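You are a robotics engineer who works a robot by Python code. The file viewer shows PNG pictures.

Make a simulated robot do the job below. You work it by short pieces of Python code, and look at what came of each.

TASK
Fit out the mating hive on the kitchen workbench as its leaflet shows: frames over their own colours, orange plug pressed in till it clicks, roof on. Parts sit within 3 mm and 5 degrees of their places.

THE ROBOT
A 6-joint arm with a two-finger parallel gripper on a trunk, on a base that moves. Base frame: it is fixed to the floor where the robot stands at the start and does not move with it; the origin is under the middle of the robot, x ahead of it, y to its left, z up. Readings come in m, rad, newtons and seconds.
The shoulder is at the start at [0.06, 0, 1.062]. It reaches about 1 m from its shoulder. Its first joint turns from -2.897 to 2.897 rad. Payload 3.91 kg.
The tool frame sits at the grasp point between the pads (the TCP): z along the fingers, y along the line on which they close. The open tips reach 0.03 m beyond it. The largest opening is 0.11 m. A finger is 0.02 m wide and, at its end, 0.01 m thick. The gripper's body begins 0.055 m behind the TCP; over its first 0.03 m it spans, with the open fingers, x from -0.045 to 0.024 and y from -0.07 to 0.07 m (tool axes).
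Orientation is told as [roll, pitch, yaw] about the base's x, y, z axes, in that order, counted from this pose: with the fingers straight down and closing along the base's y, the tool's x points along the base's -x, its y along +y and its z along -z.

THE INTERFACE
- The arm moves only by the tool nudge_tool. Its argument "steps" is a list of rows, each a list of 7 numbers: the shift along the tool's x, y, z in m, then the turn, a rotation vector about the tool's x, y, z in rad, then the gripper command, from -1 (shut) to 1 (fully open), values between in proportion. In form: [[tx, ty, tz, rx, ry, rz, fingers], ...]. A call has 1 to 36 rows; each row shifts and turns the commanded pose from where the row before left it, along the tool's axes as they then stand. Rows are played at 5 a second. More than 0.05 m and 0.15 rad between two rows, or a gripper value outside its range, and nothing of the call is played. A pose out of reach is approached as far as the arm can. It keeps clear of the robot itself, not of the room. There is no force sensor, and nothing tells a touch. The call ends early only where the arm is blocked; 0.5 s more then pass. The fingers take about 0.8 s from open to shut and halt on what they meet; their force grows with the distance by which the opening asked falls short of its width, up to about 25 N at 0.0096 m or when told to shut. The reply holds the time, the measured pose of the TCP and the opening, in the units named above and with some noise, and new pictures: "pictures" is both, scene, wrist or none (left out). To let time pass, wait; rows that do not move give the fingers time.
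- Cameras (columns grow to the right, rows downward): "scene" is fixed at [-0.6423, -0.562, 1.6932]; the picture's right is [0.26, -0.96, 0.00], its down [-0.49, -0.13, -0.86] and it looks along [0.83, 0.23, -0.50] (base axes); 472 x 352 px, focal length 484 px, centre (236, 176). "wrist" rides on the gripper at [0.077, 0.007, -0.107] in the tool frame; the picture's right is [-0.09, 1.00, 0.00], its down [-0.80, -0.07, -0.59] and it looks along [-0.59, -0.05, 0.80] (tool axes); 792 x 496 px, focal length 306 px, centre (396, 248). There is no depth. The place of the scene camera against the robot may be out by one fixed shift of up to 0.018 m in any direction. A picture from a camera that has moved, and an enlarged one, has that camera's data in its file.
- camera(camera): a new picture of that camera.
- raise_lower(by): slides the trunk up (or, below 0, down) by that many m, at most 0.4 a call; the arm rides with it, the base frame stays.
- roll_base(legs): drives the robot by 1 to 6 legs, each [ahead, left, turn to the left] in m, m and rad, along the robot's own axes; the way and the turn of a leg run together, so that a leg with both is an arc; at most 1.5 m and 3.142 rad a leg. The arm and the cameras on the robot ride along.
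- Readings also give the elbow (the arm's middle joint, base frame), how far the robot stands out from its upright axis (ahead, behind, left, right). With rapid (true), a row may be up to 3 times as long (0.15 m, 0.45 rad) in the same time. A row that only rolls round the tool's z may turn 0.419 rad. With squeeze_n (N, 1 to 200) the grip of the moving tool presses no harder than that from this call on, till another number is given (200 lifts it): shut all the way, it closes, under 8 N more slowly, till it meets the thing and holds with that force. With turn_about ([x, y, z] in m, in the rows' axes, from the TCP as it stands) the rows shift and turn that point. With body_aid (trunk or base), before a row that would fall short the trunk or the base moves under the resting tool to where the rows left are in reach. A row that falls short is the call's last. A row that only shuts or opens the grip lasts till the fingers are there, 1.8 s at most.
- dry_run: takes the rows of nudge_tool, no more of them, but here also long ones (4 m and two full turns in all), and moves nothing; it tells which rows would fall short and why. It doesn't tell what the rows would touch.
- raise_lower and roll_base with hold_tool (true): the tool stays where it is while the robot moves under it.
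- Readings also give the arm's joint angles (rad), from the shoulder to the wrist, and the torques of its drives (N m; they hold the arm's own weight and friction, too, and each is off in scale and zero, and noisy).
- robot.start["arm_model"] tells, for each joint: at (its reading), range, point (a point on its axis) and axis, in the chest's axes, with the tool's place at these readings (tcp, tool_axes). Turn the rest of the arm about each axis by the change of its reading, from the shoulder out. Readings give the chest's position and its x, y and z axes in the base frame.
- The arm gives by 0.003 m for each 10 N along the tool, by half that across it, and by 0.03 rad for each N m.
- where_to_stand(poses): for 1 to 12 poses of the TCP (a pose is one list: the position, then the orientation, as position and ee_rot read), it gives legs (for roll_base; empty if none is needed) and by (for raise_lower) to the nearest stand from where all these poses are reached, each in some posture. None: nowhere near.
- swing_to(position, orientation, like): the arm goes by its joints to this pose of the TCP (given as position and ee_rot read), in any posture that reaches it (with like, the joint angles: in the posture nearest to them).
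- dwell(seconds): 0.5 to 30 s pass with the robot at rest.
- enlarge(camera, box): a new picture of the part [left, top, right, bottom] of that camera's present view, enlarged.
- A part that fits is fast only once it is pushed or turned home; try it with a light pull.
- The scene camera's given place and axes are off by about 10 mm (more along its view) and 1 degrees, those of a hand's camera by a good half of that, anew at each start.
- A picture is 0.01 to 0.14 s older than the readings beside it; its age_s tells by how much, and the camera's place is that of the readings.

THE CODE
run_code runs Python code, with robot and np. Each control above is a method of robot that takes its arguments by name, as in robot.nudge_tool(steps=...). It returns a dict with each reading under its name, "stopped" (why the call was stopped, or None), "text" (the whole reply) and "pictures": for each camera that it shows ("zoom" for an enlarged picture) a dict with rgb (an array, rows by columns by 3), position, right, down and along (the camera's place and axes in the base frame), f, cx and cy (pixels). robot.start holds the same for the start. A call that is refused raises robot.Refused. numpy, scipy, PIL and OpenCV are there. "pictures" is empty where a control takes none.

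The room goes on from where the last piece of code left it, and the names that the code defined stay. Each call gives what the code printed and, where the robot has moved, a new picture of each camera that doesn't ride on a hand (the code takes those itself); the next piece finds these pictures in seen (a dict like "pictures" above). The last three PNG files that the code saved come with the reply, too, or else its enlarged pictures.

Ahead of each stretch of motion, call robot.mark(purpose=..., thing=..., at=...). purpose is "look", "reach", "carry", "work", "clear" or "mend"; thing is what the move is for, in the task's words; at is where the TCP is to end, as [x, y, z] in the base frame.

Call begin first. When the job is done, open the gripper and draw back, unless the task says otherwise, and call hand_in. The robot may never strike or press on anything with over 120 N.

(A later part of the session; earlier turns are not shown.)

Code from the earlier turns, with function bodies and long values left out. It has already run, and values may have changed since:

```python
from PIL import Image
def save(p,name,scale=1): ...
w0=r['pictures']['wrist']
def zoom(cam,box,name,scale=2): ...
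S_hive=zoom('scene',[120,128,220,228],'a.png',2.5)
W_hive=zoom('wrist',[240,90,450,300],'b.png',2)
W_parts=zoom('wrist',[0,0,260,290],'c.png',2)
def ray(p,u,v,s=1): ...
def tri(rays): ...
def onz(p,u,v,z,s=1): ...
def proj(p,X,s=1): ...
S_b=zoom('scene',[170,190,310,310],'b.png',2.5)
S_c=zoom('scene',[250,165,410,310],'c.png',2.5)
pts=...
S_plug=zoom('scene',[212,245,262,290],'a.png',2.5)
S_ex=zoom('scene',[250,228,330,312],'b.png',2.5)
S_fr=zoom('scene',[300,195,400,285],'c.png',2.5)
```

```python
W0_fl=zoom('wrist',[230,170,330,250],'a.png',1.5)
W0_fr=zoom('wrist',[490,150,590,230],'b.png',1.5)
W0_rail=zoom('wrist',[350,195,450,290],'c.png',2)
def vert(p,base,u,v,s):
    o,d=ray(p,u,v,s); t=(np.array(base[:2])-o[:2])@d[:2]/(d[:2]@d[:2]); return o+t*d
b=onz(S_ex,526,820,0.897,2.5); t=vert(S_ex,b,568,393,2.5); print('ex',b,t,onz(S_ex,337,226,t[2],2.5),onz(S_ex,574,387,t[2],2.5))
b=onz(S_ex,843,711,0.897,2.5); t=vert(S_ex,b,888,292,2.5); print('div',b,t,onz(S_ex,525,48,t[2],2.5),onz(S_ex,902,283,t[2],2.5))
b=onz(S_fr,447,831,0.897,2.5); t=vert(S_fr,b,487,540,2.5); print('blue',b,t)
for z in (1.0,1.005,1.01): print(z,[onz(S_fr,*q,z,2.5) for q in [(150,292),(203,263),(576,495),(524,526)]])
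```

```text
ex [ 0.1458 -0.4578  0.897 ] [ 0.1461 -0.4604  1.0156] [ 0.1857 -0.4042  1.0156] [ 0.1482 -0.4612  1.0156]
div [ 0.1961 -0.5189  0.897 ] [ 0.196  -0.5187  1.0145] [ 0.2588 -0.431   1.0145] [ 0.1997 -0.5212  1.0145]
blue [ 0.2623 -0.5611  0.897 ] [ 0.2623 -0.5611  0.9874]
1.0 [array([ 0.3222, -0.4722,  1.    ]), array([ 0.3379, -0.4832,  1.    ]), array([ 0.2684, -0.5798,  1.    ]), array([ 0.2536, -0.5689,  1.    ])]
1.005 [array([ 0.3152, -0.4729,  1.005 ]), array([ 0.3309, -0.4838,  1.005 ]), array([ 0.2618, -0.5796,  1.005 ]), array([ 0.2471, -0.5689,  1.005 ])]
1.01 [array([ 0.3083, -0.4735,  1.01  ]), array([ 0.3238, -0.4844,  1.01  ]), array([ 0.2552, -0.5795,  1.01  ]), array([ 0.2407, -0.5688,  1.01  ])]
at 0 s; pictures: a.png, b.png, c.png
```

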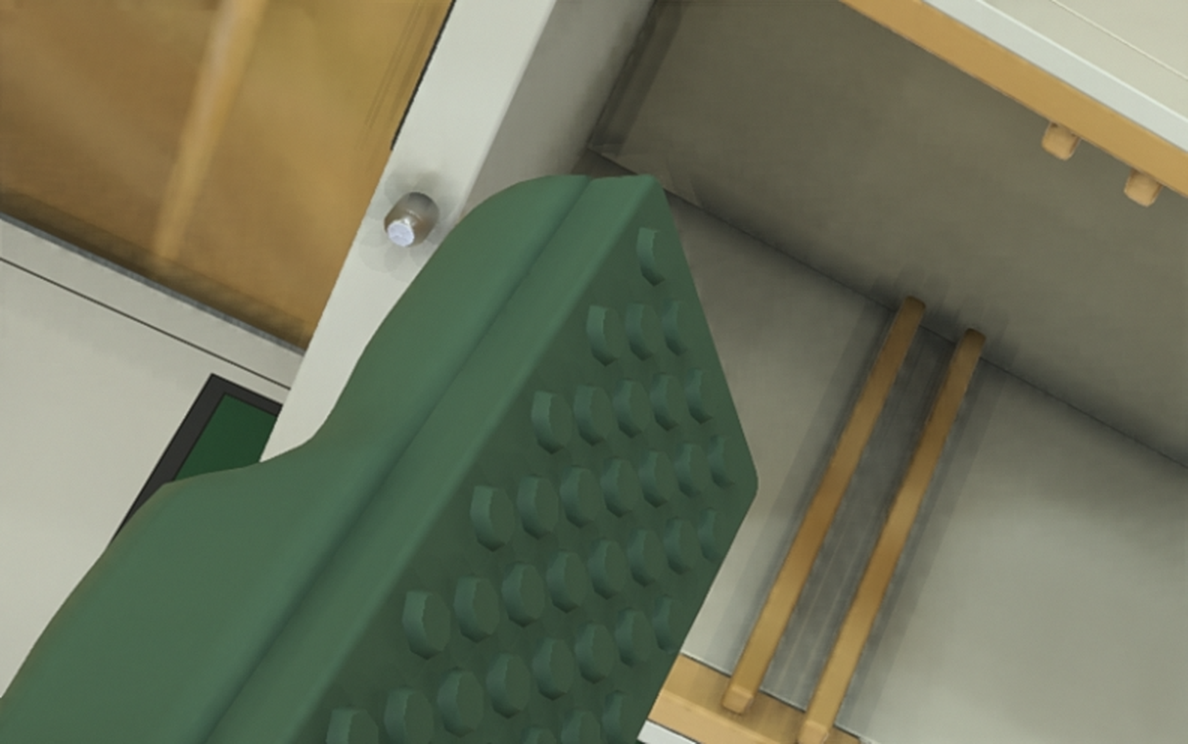

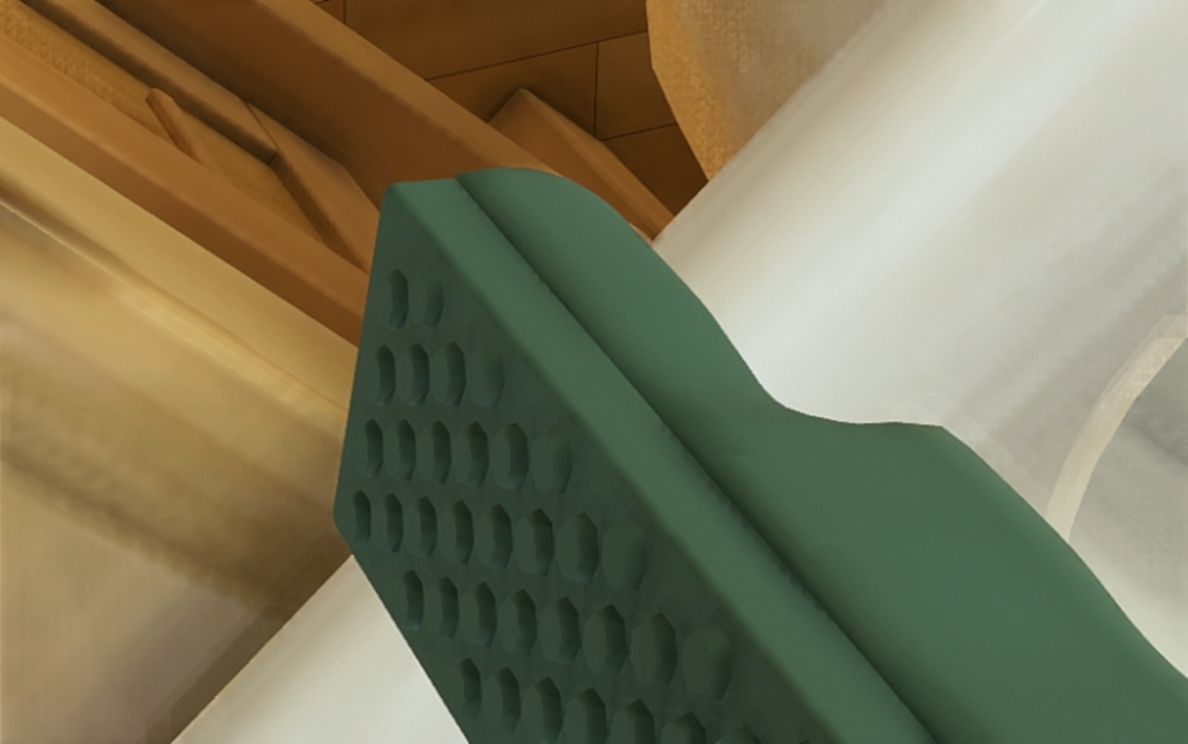

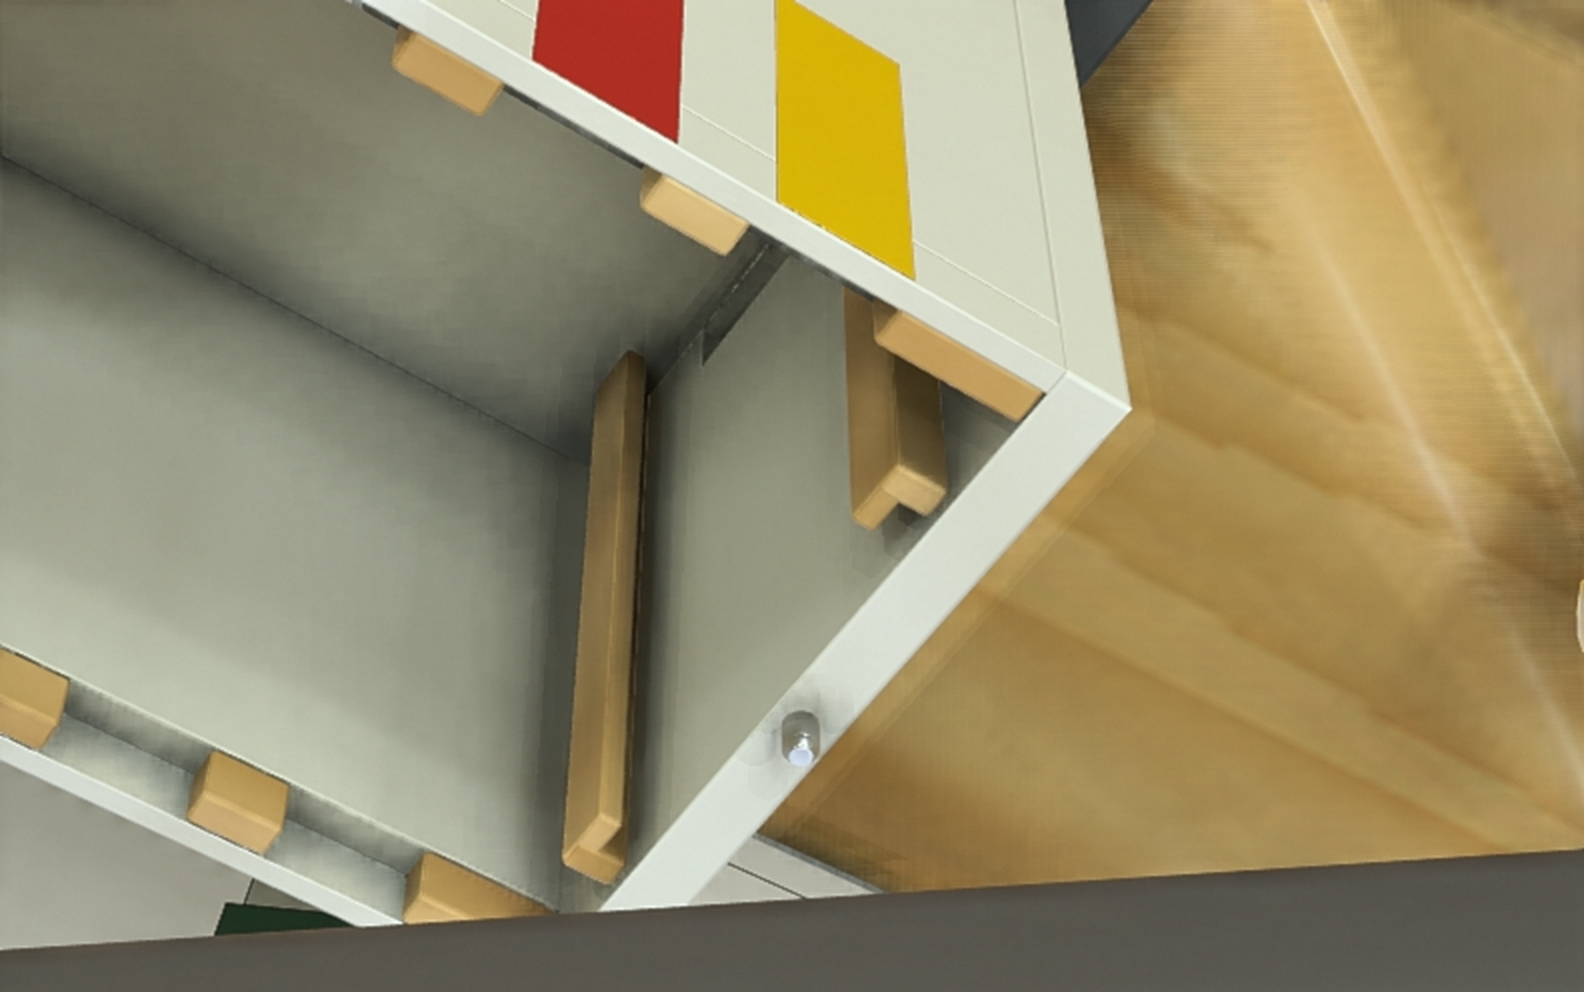

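```python
from scipy.spatial.transform import Rotation as Rot
R0=np.diag([-1.,1,-1])
def Rof(e): return Rot.from_euler('xyz',e).as_matrix()@R0
def Ryaw(y): return Rof([0,0,y])
D=np.deg2rad
cmd={'p':np.array([0.3843,0.0533,1.2523]),'R':Ryaw(0.0),'g':1.0}
def g_of(w): return float(np.clip(w/0.11*2-1,-1,1))
log=[]
def rows_from(poses):
    p,R=cmd['p'].copy(),cmd['R'].copy(); rows=[]
    for q,Q,g in poses:
        rows.append([*(R.T@(q-p)),*Rot.from_matrix(R.T@Q).as_rotvec(),g]); p,R=q,Q
    return [[float(x) for x in r] for r in rows]
def play(poses,**kw):
    global last
    rows=rows_from(poses)
    r=robot.nudge_tool(steps=rows,**kw); last=r
    cmd['p'],cmd['R'],cmd['g']=np.array(poses[-1][0]),np.array(poses[-1][1]),poses[-1][2]
    e=np.array(r['position'])-cmd['p']; er=Rot.from_matrix(Rof(r['ee_rot'])@cmd['R'].T).as_rotvec()
    print('t',r['time'],'n',len(rows),'pos',r['position'],'rot',r['ee_rot'],'w',r['gripper_width'],'err mm',np.round(e*1000,1),'mrad',np.round(er*1000,1),'stopped',r['stopped'])
    print('   q',r['joint angles'],'tau',r['joint torques'],'chest',r['chest position'])
    if r['stopped']: print(r['text'])
    log.append({k:v for k,v in r.items() if k!='pictures'})
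    return r
def line(p,R=None,g=None,v=0.04,w=0.14,nmin=1,ease=True,start=None):
    p0,Ra,g0=start if start is not None else (cmd['p'],cmd['R'],cmd['g'])
    p=np.array(p,float); R=Ra if R is None else R; g=g0 if g is None else g
    rv=Rot.from_matrix(Ra.T@R).as_rotvec()
    n=max(nmin,int(np.ceil(max(np.linalg.norm(p-p0)/v,np.linalg.norm(rv)/w))))
    wts=np.ones(n)
    if ease and n>=2: wts=np.r_[0.5,np.ones(n-1),0.5]
    s=np.cumsum(wts)/wts.sum()
    return [(p0+(p-p0)*t,Ra@Rot.from_rotvec(rv*t).as_matrix(),g0+(g-g0)*t) for t in s]
views={}
def snap(name,show=True):
    r=robot.camera(camera='wrist'); p=r['pictures']['wrist']; views[name]=p
    if show: save(p,name+'.png',2)
    return p
views['v0']=w0
robot.mark(purpose='reach',thing='queen excluder (grey plate, leaflet step 2)',at=[0.167,-0.4325,1.028])
P=line([0.345,-0.075,1.215],Ryaw(D(-38)))
print(robot.dry_run(steps=rows_from(P+line([0.167,-0.4325,1.10],Ryaw(D(-125.7)),start=P[-1])))['text'])
r=play(P)
print(r['text'])
p=snap('v1'); print({k:v for k,v in p.items() if k!='rgb'})
```

```text
every row is in reach
t 1.7 n 6 pos [0.3439, -0.0762, 1.2157] rot [0.0, -0.003, -0.663] w 0.1101 err mm [-1.1 -1.2  0.7] mrad [-1.8 -2.4  0.2] stopped None
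   q [0.035, -0.049, 0.0, 1.674, -0.002, 1.513, 0.628] tau [-0.45, -4.69, 0.11, -7.83, -1.0, 0.05, -0.02] chest [0.0, 0.0007, 1.0615]
time: 1.7
position: [0.3439, -0.0762, 1.2157]
ee_rot: [0.0, -0.003, -0.663]
gripper_width: 0.1101
joint angles: [0.035, -0.049, 0.0, 1.674, -0.002, 1.513, 0.628]
joint torques: [-0.45, -4.69, 0.11, -7.83, -1.0, 0.05, -0.02]
elbow: [-0.0096, 0.0005, 1.4897]
joints allow a turn about the tool's z of: [2.269, -3.491]
trunk travel left (down, up): [-0.477, 0.063]
robot x, y, heading: [-0.0005, -0.0009, -0.001]
stands out: [0.397, 0.28, 0.28, 0.28]
chest position: [0.0, 0.0007, 1.0615]
chest axes: [[1.0, 0.0, 0.0002], [0.0, 1.0, 0.0001], [-0.0002, -0.0001, 1.0]]
{'position': array([ 0.2874, -0.0224,  1.3218]), 'right': array([0.6818, 0.7316, 0.0008]), 'down': array([ 0.5866, -0.5473,  0.5971]), 'along': array([ 0.4371, -0.4066, -0.8022]), 'f': 305.5, 'cx': 396.0, 'cy': 248.0, 'age_s': 0.029}
at 2 s; pictures: scene, v1.png
```

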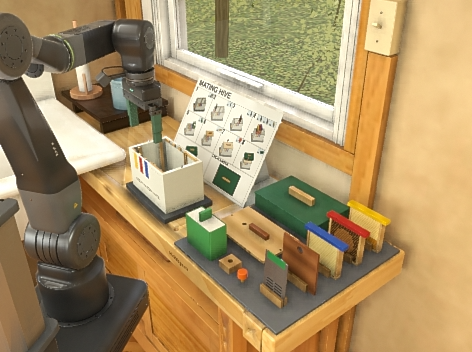

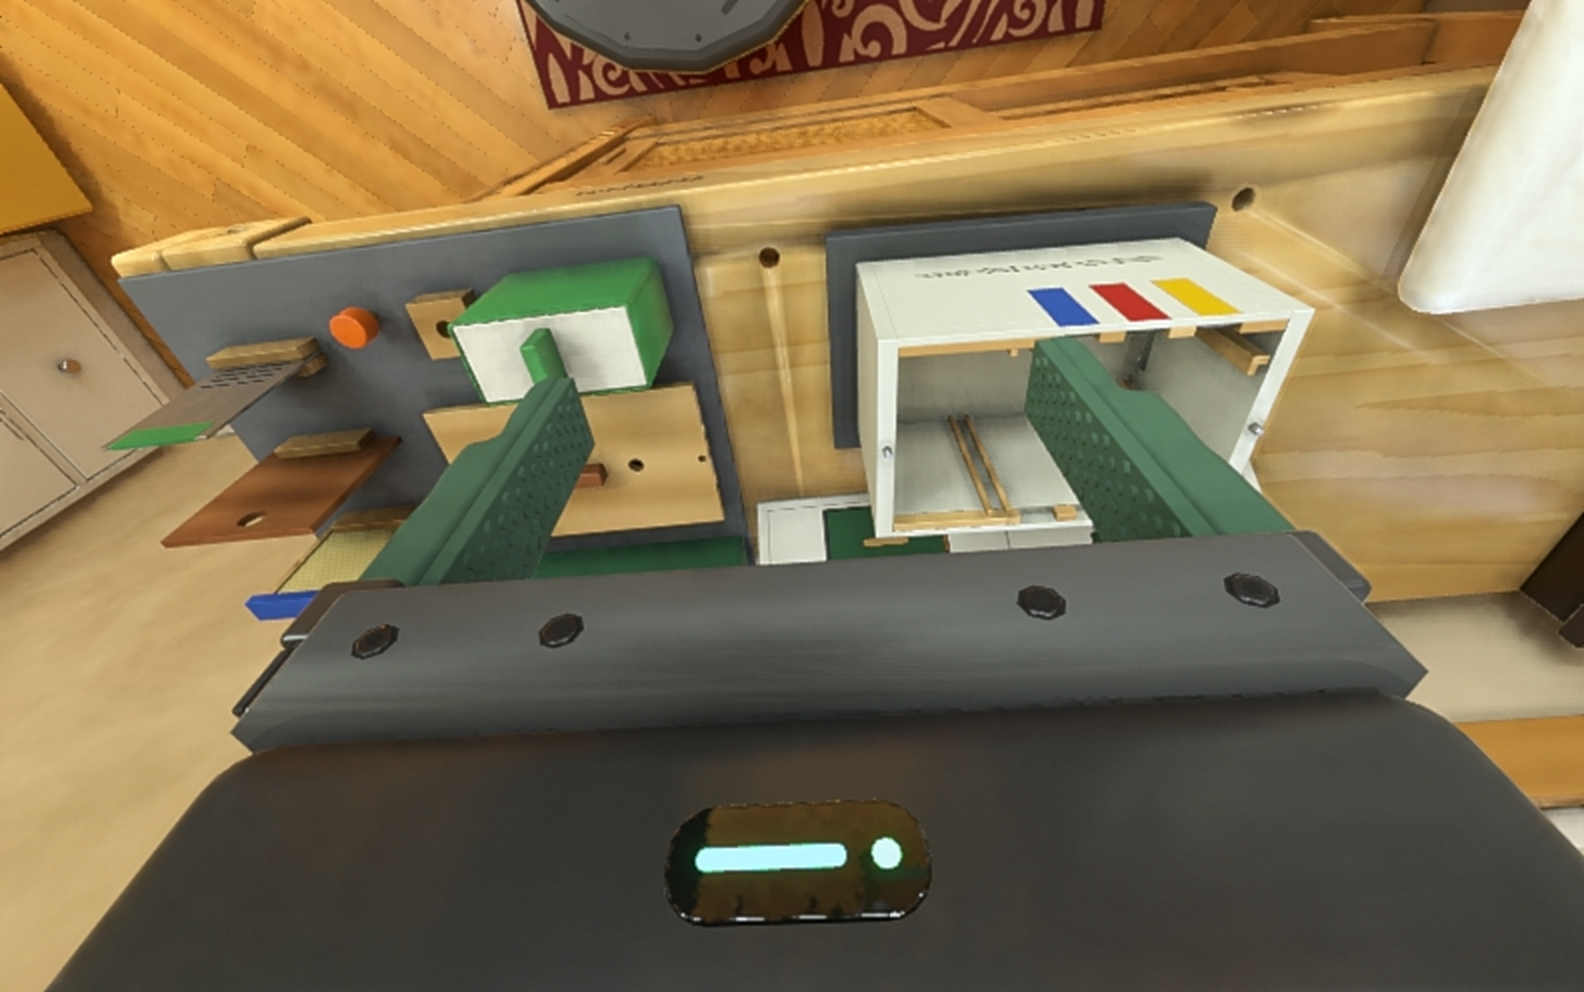

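```python
import time, cv2, pickle
def mosaic(name,K=4,cam='wrist',rows=None):
    W,H=(792,496) if cam=='wrist' else (472,352)
    big=np.zeros((H*K,W*K,3),np.uint8); ps=[]
    rows=range(int(np.ceil(K*0.6))) if rows is None else rows
    for j in rows:
        for i in range(K):
            r=robot.enlarge(camera=cam,box=[i*W/K,j*H/K,(i+1)*W/K,(j+1)*H/K]); p=r['pictures']['zoom']
            big[j*H:(j+1)*H,i*W:(i+1)*W]=p['rgb']; ps.append(p)
    m={k:np.mean([q[k] for q in ps],0) for k in ('position','right','down','along')}
    m.update(rgb=big,f=ps[0]['f'],cx=W*K/2,cy=H*K/2,K=K,cam=cam,spread=np.ptp([q['position'] for q in ps],axis=0))
    if cam=='wrist': m['last']={k:v for k,v in last.items() if k!='pictures'}; m['cmd']=dict(cmd)
    views[name]=m
    return m
t=time.time(); m=mosaic('v1'); print(time.time()-t,{k:v for k,v in m.items() if k not in('rgb','last')})
r=robot.camera(camera='wrist'); print(r.keys(), r['text'])
def crop(name,box,out,s=None):
    im=Image.fromarray(views[name]['rgb']).crop(box)
    if s: im=im.resize((int(im.width*s),int(im.height*s)),Image.LANCZOS)
    im.save(out)
crop('v1',(1600,350,2700,1150),'a.png')
crop('v1',(150,350,1600,1250),'b.png')
```

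```text
8.484580278396606 {'position': array([ 0.2874, -0.0224,  1.3218]), 'right': array([0.6818, 0.7316, 0.0008]), 'down': array([ 0.5866, -0.5473,  0.5971]), 'along': array([ 0.4371, -0.4066, -0.8022]), 'f': 1222.2, 'cx': 1584.0, 'cy': 992.0, 'K': 4, 'cam': 'wrist', 'spread': array([0., 0., 0.]), 'cmd': {'p': array([ 0.345, -0.075,  1.215]), 'R': array([[-0.788 ,  0.6157,  0.    ],
       [ 0.6157,  0.788 ,  0.    ],
       [ 0.    ,  0.    , -1.    ]]), 'g': np.float64(1.0)}}
dict_keys(['stopped', 'text', 'taken', 'pictures']) taken
at 2 s; pictures: a.png, b.png
```

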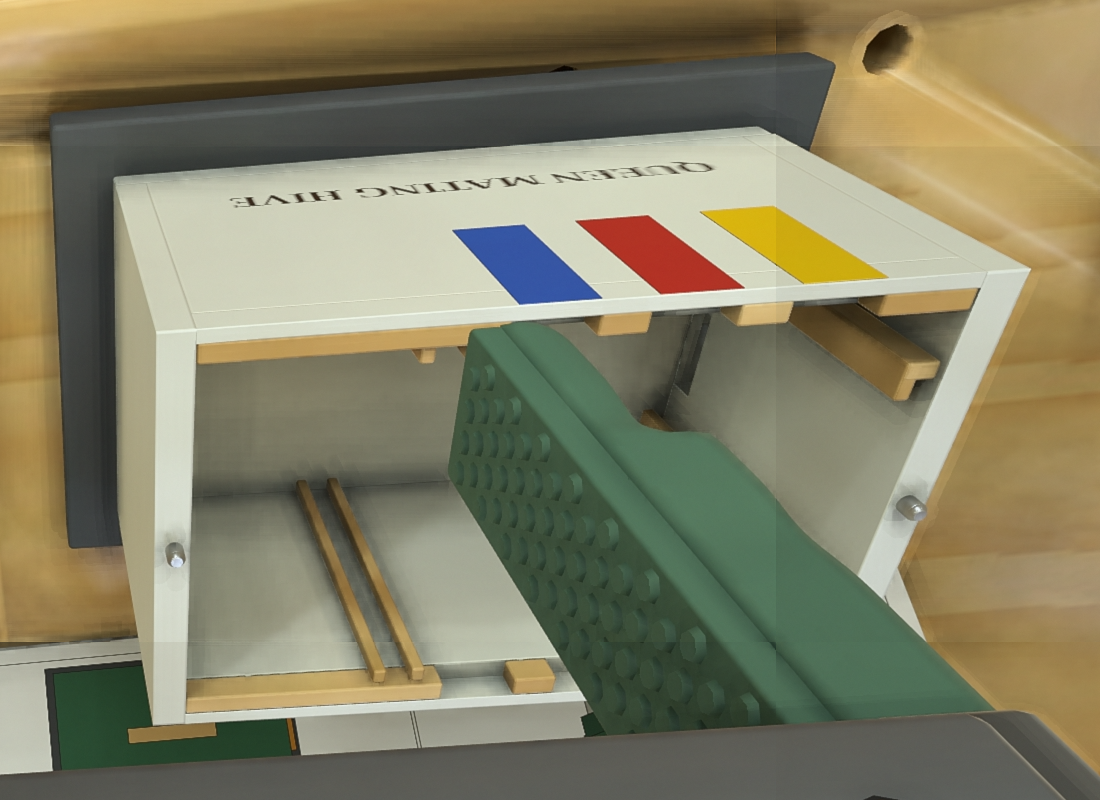

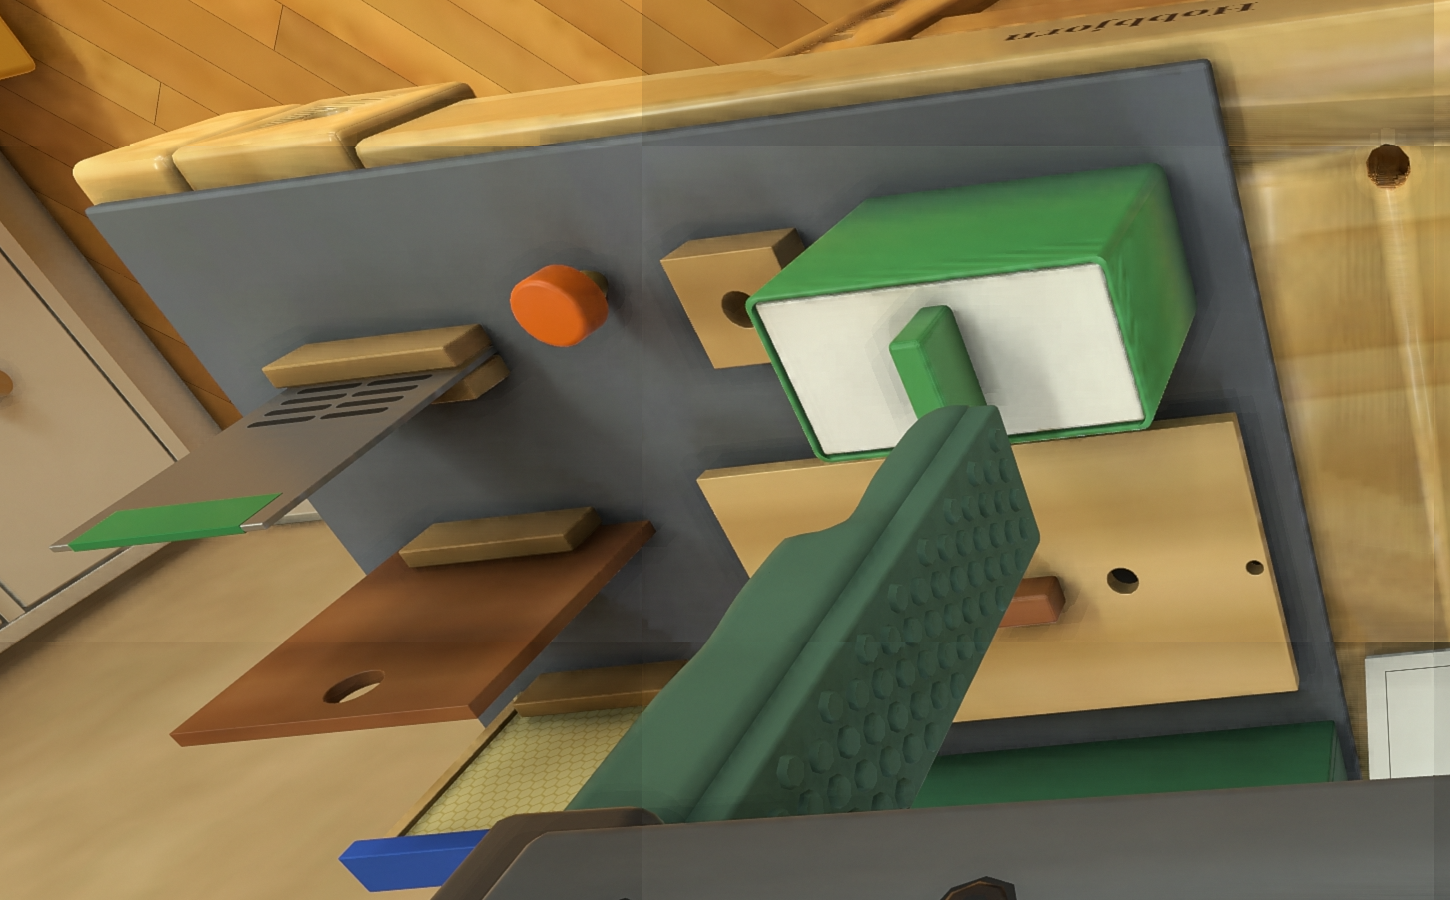

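```python
r=play(line([0.25,-0.27,1.16],Ryaw(D(-86))))
m=mosaic('v2'); print({k:v for k,v in m.items() if k not in('rgb','last','cmd')})
crop('v2',(0,0,3168,1300),'a.png',0.6)
```

```text
t 4.1 n 7 pos [0.2493, -0.2711, 1.1607] rot [-0.002, -0.001, -1.5] w 0.1101 err mm [-0.7 -1.1  0.7] mrad [-1.1  1.9  1. ] stopped None
   q [0.756, 0.077, 0.0, 1.719, -0.002, 1.346, 0.745] tau [-0.09, -7.25, -0.04, -7.75, -1.01, 0.1, -0.01] chest [0.0013, -0.0008, 1.0614]
{'position': array([ 0.2512, -0.1924,  1.2664]), 'right': array([ 0.9998, -0.0184, -0.0004]), 'down': array([-0.0145, -0.8034,  0.5952]), 'along': array([-0.0113, -0.5951, -0.8035]), 'f': 1222.2, 'cx': 1584.0, 'cy': 992.0, 'K': 4, 'cam': 'wrist', 'spread': array([0., 0., 0.])}
at 4 s; pictures: scene, a.png
```

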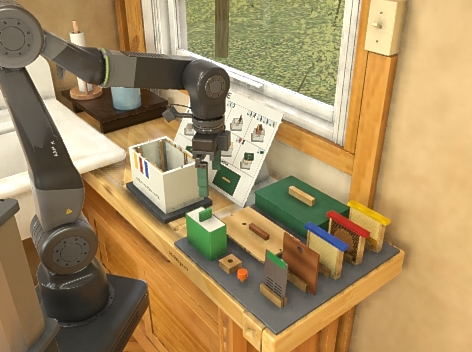

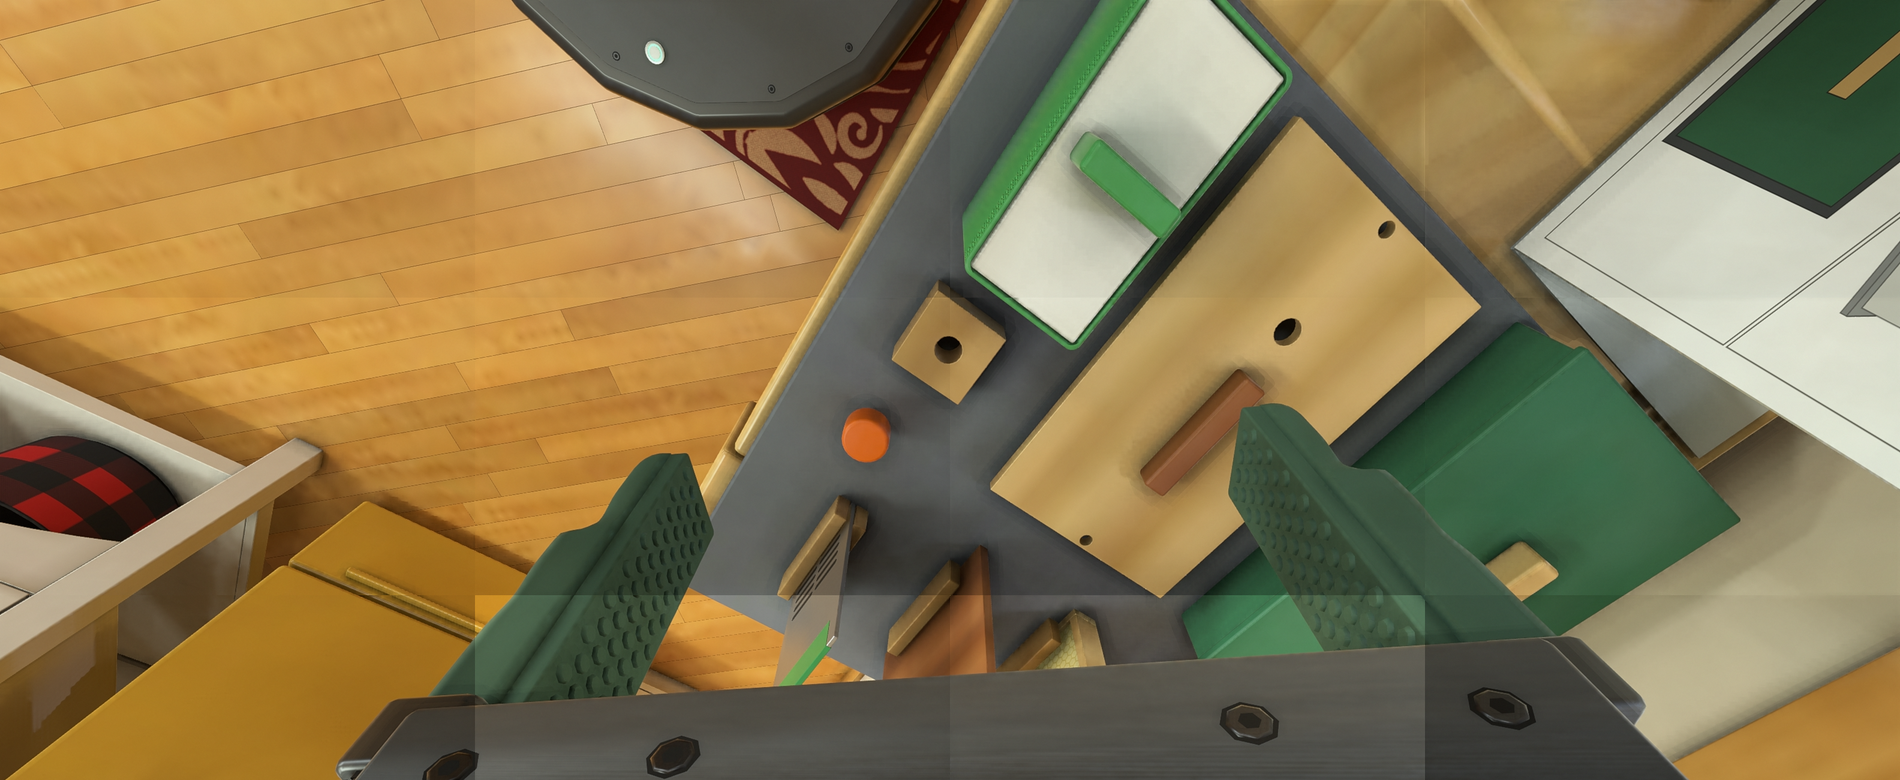

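```python
r=play(line([0.167,-0.4325,1.085],Ryaw(D(-125.7)),g=g_of(0.03)))
m=mosaic('v3'); print({k:v for k,v in m.items() if k not in('rgb','last','cmd')})
crop('v3',(0,0,3168,1300),'a.png',0.6)
```

```text
t 5.7 n 6 pos [0.1676, -0.4345, 1.0849] rot [0.001, 0.004, -2.193] w 0.0306 err mm [ 0.6 -2.  -0.1] mrad [ 2.7 -3.1  0.9] stopped None
   q [1.183, 0.417, 0.0, 1.548, 0.005, 1.176, 1.005] tau [-0.46, -15.25, 0.12, -6.95, -0.91, -0.01, -0.01] chest [-0.0001, -0.0013, 1.0609]
{'position': array([ 0.2175, -0.3748,  1.1941]), 'right': array([ 0.7608, -0.649 ,  0.0012]), 'down': array([-0.5246, -0.6137,  0.5901]), 'along': array([-0.3823, -0.4495, -0.8074]), 'f': 1222.2, 'cx': 1584.0, 'cy': 992.0, 'K': 4, 'cam': 'wrist', 'spread': array([0., 0., 0.])}
at 6 s; pictures: scene, a.png
```

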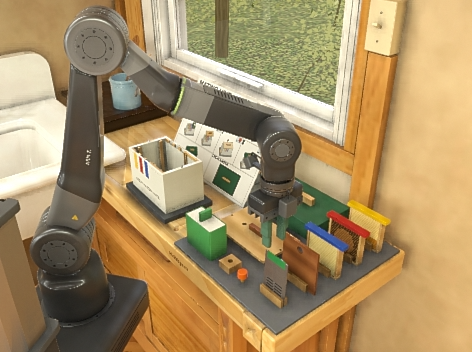

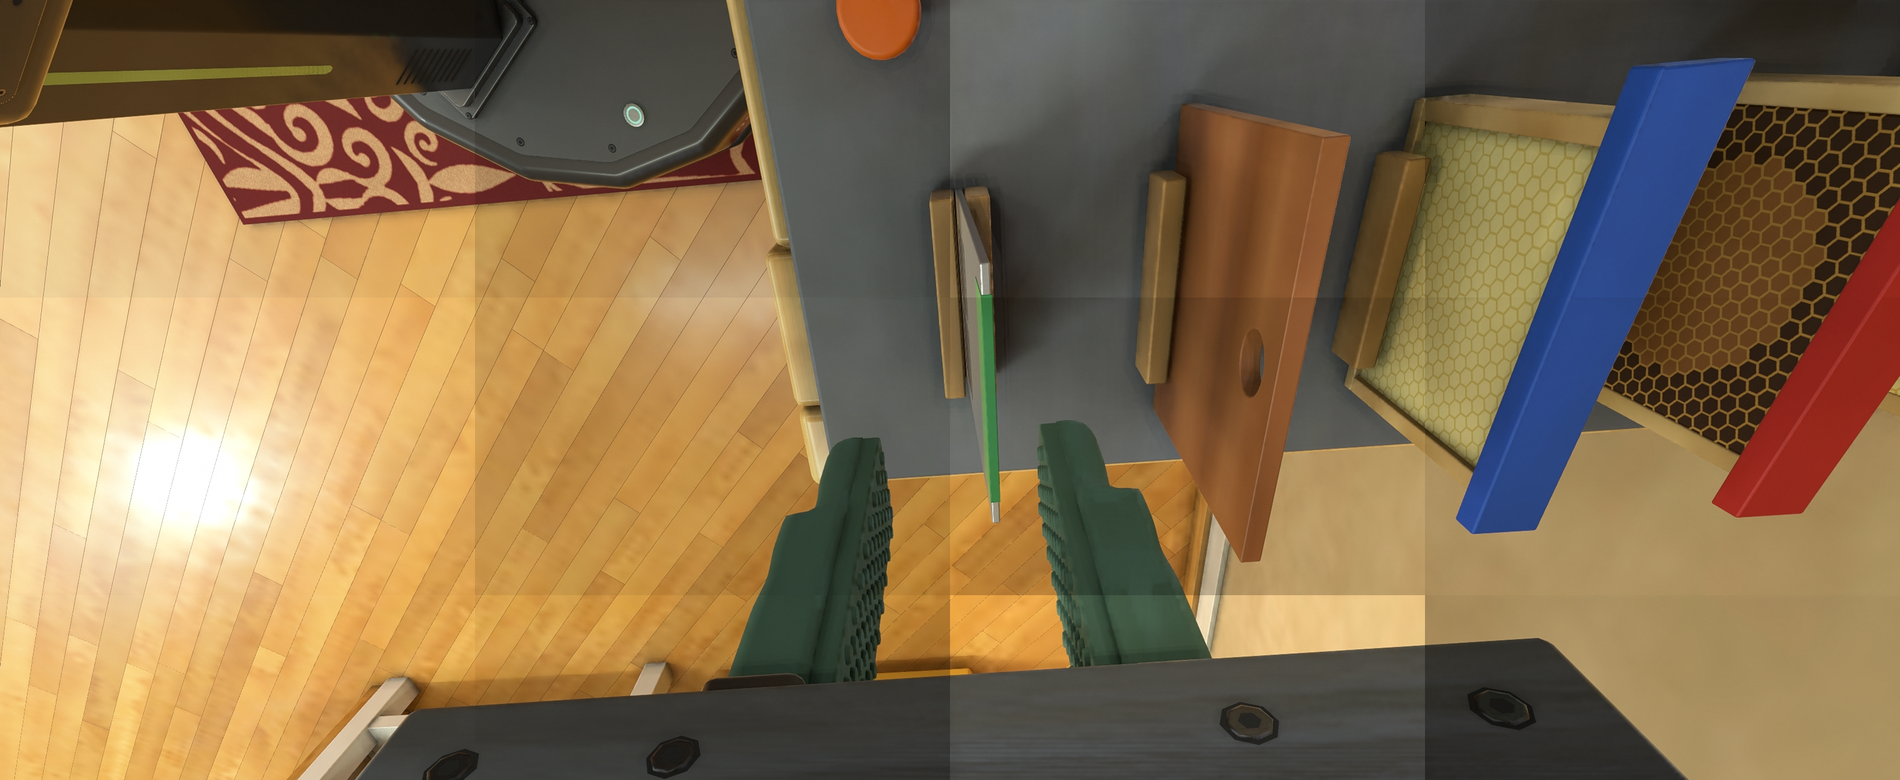

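```python
from PIL import ImageDraw
def addview(name,p,s=1):
    q=dict(p); 
    if s!=1:
        im=Image.fromarray(p['rgb']); q['rgb']=np.array(im.resize((int(im.width*s),int(im.height*s)),Image.LANCZOS)); q['f']=p['f']*s; q['cx']=p['cx']*s; q['cy']=p['cy']*s
    views[name]=q
addview('v0h',W_hive,2); addview('v0p',W_parts,2); addview('v0r',W0_rail,2); addview('v0fl',W0_fl,1.5); addview('v0fr',W0_fr,1.5)
addview('sh',S_hive,2.5); addview('sb',S_b,2.5); addview('sc',S_c,2.5); addview('se',S_ex,2.5); addview('sf',S_fr,2.5); addview('sp',S_plug,2.5)
def sheet(items,out,h=16,s=6,nc=8):
    n=len(items); W=2*h*s; nr=(n+nc-1)//nc
    S=Image.new('RGB',(nc*(W+4),nr*(W+4)),'white')
    for i,(lab,vn,u,v) in enumerate(items):
        im=Image.fromarray(views[vn]['rgb']).transform((W,W),Image.EXTENT,(u-h,v-h,u+h,v+h),Image.BICUBIC)
        d=ImageDraw.Draw(im); c=W/2
        for a,b in((4,14),(-14,-4)):
            d.line([c+a,c,c+b,c],fill=(255,0,255)); d.line([c,c+a,c,c+b],fill=(255,0,255))
        d.rectangle([0,0,W,11],fill='black'); d.text((2,0),f'{lab} {vn} {u:.0f},{v:.0f}',fill='white')
        S.paste(im,((i%nc)*(W+4),(i//nc)*(W+4)))
    S.save(out)
obs={}
def ob(vn,d,off=(0,0),s=1):
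    for k,(u,v) in d.items(): obs[(k,vn)]=(u/s+off[0],v/s+off[1])
ob('v1',{'FRt':(156,332),'FLt':(1030,269),'BRt':(154,725),'b1':(453,230),'b2':(525,225),'b3':(520,304),'b4':(602,298),'r1':(576,221),'r2':(649,215),'y1':(700,211),'y2':(774,206),'y3':(804,283),'y4':(888,278),'pinR':(177,562),'pinL':(918,514)},(1600,350))
ob('v1',{'cbh':(1123,580),'cbpL':(1255,567),'cbBL':(1298,689),'cbFR':(697,480),'dLF':(471,707),'dLB':(479,718),'dRF':(170,736),'dRB':(181,746),'blkFR':(661,261),'blkBR':(715,368),'blRF':(340,859),'blRB':(370,891),'exgL':(243,528),'exgR':(70,547)},(150,350))
ob('v2',{'cbh':(1287,331),'cbpL':(1386,229),'cbpR':(1086,540),'cbBL':(1481,307),'cbFR':(991,488),'cbBR':(1160,597),'blkFR':(892,358),'blkBR':(958,404),'exgL':(830,646)},s=0.6)
ob('v3',{'dLF':(1326,138),'dLB':(1350,136),'dRF':(1243,562),'dRB':(1260,561),'blRF':(1473,534),'blRB':(1536,529),'exgL':(987,294),'exgR':(995,503)},s=0.6)
ob('v0h',{'FRt':(469,257),'FLt':(1204,680),'b1':(841,369),'b2':(902,406),'b3':(818,454),'b4':(888,493),'r1':(946,432),'r2':(1004,467),'y1':(1045,492),'y2':(1100,525),'y3':(1045,585),'y4':(1106,620),'pinR':(387,495),'pinL':(1056,834)})
ob('v0p',{'cbh':(495,443),'cbpL':(635,511),'cbpR':(66,237),'cbBL':(628,634),'cbFR':(26,42),'cbBR':(68,387)})
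it=[(k,vn,*uv) for (k,vn),uv in obs.items()]
sheet(it[:40],'a.png'); sheet(it[40:],'b.png')
```

```text
at 6 s; pictures: a.png, b.png
```

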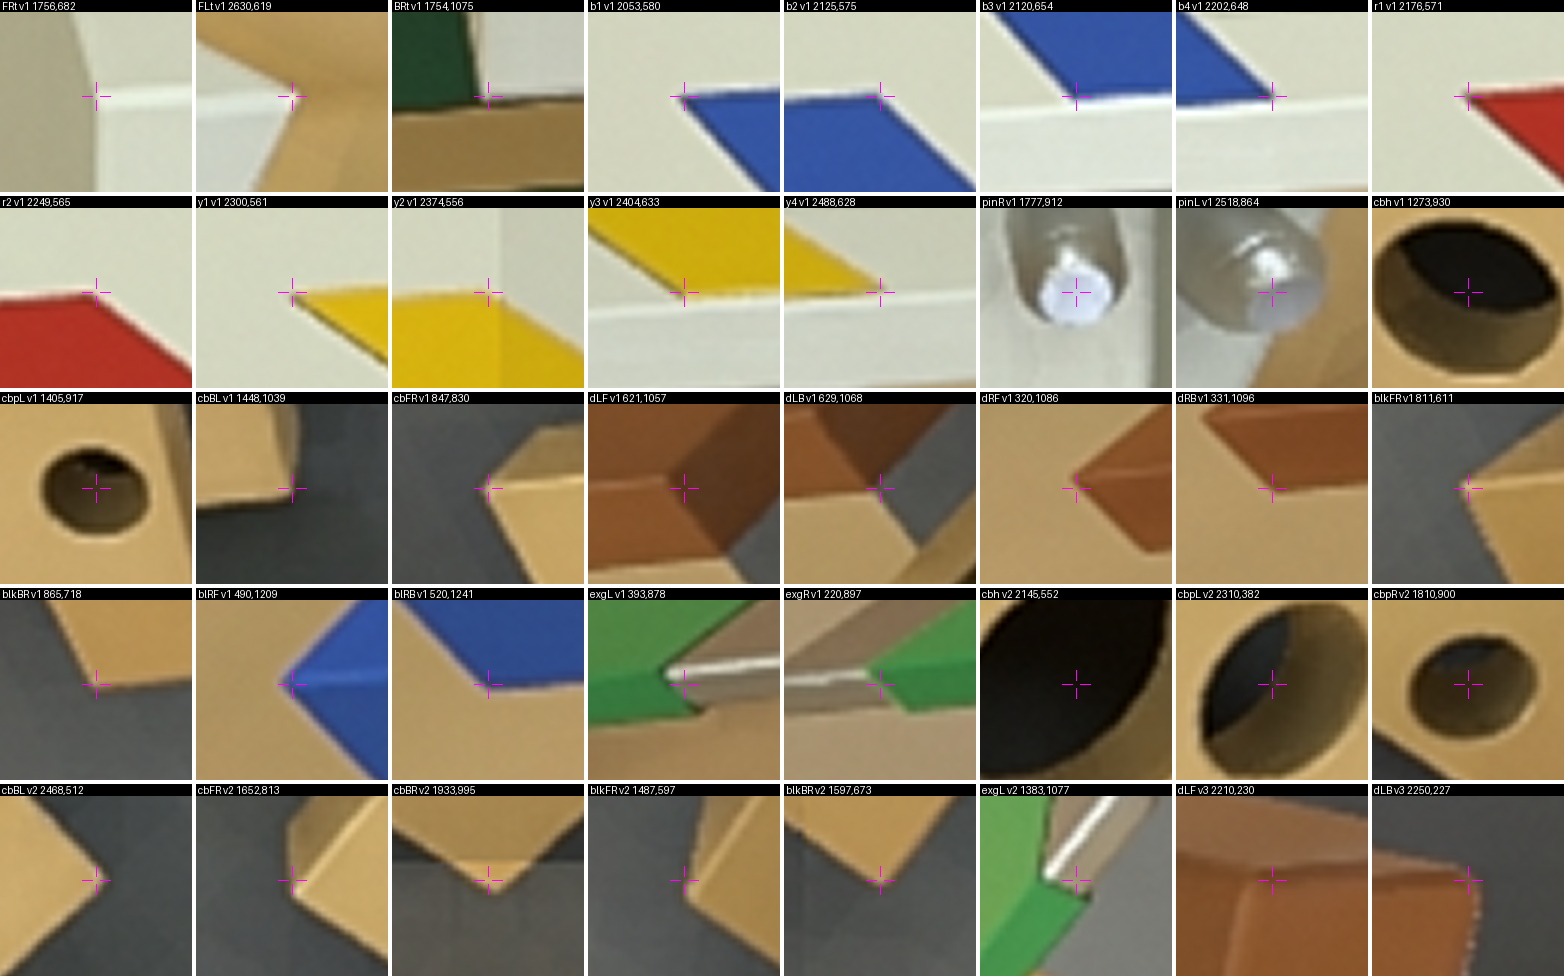

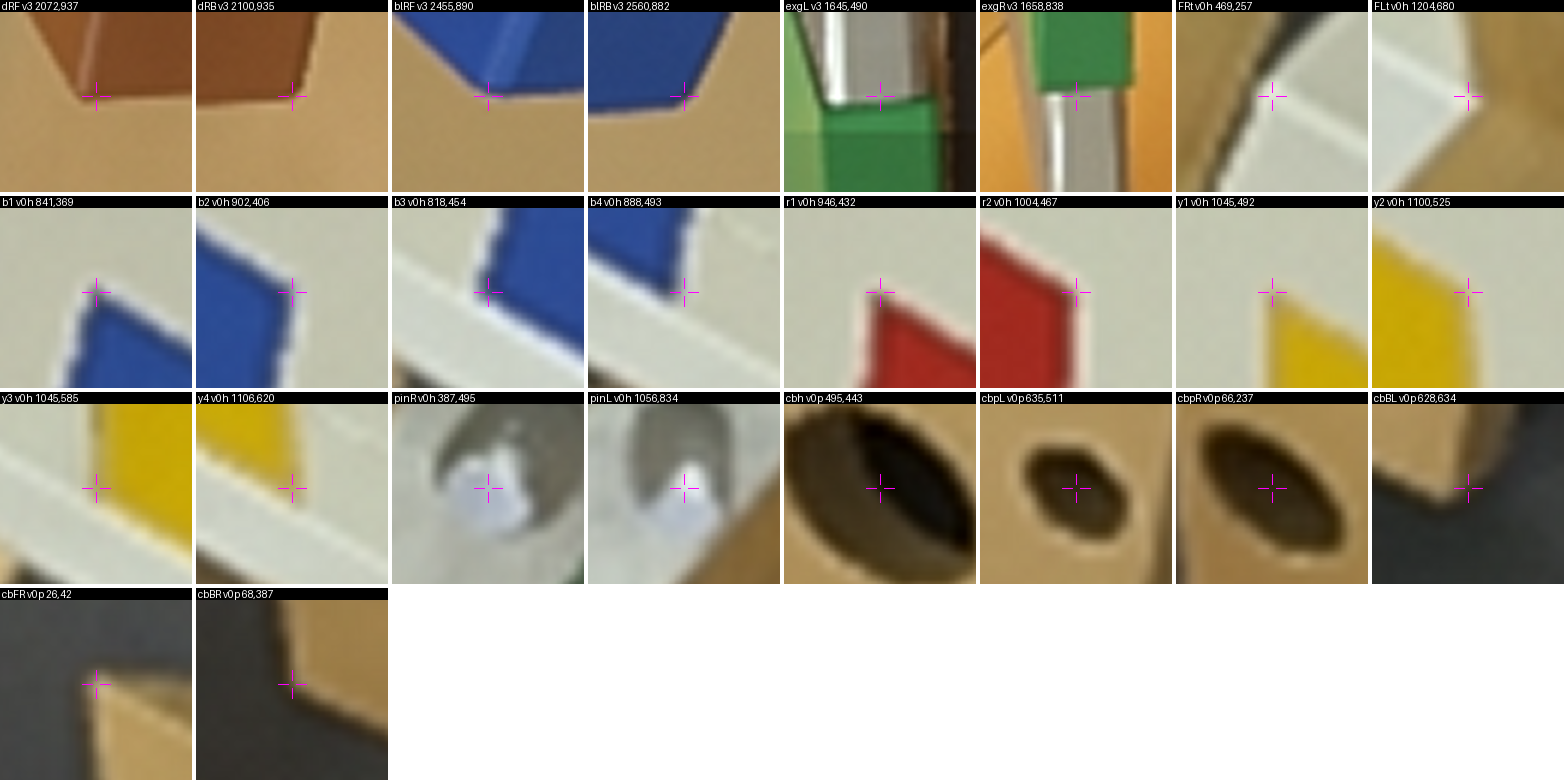

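```python
def adj(vn,d):
    for k,(a,b) in d.items(): u,v=obs[(k,vn)]; obs[(k,vn)]=(u+a,v+b)
adj('v1',dict(FLt=(1.5,0),BRt=(-1,1),b1=(-1,0),b2=(0,-.5),b3=(0,.5),b4=(.5,0),r1=(-.5,0),y1=(0,.5),y2=(.5,0),y3=(0,1),y4=(1,0),pinR=(0,.5),pinL=(.5,1.5),cbh=(0,.8),cbpL=(-.3,.6),cbBL=(0,2),cbFR=(-.5,0),dLF=(-3,-1.5),dLB=(-1,1),dRF=(-.5,-1),dRB=(0,1),blkFR=(-1,-.5),blkBR=(-.5,.8),blRF=(-2,0),blRB=(-1,1),exgL=(-.3,1.5),exgR=(1,1)))
adj('v2',dict(cbpL=(2,1),cbpR=(.7,.5),cbBL=(1.5,0),cbFR=(-.5,2),cbBR=(1,3),blkFR=(0,3),blkBR=(0,1),exgL=(-1.5,1.5),cbh=(1,1)))
adj('v3',dict(dLF=(-4,-1.5),dLB=(2,-1.5),dRF=(-3,.5),dRB=(1,0),blRB=(0,2),exgL=(0,1.3),exgR=(1.5,-1)))
adj('v0h',dict(FRt=(-1.5,-1),FLt=(2,1.5),b1=(0,-1),b2=(.3,-.5),b3=(-2,1),b4=(-2,1),r1=(-1.5,-.5),r2=(-.3,-.5),y1=(-.5,0),y3=(0,1.5),y4=(1.5,2.5),pinR=(0,2),pinL=(0,3)))
adj('v0p',dict(cbh=(0,1),cbpL=(0,.6),cbBL=(-2.5,3),cbFR=(-1,-1),cbBR=(0,2)))
crop('v3',(1250,660,1950,1000),'a.png',2.2)
sheet([('cbh','v2',*obs[('cbh','v2')])]+[('f','v0fl',*q) for q in [(655,177),(758,485),(588,177),(162,485)]]+[('f','v0fr',*q) for q in [(388,184),(334,517),(456,177),(941,427)]],'b.png',h=32,s=3)
```

```text
at 6 s; pictures: a.png, b.png
```

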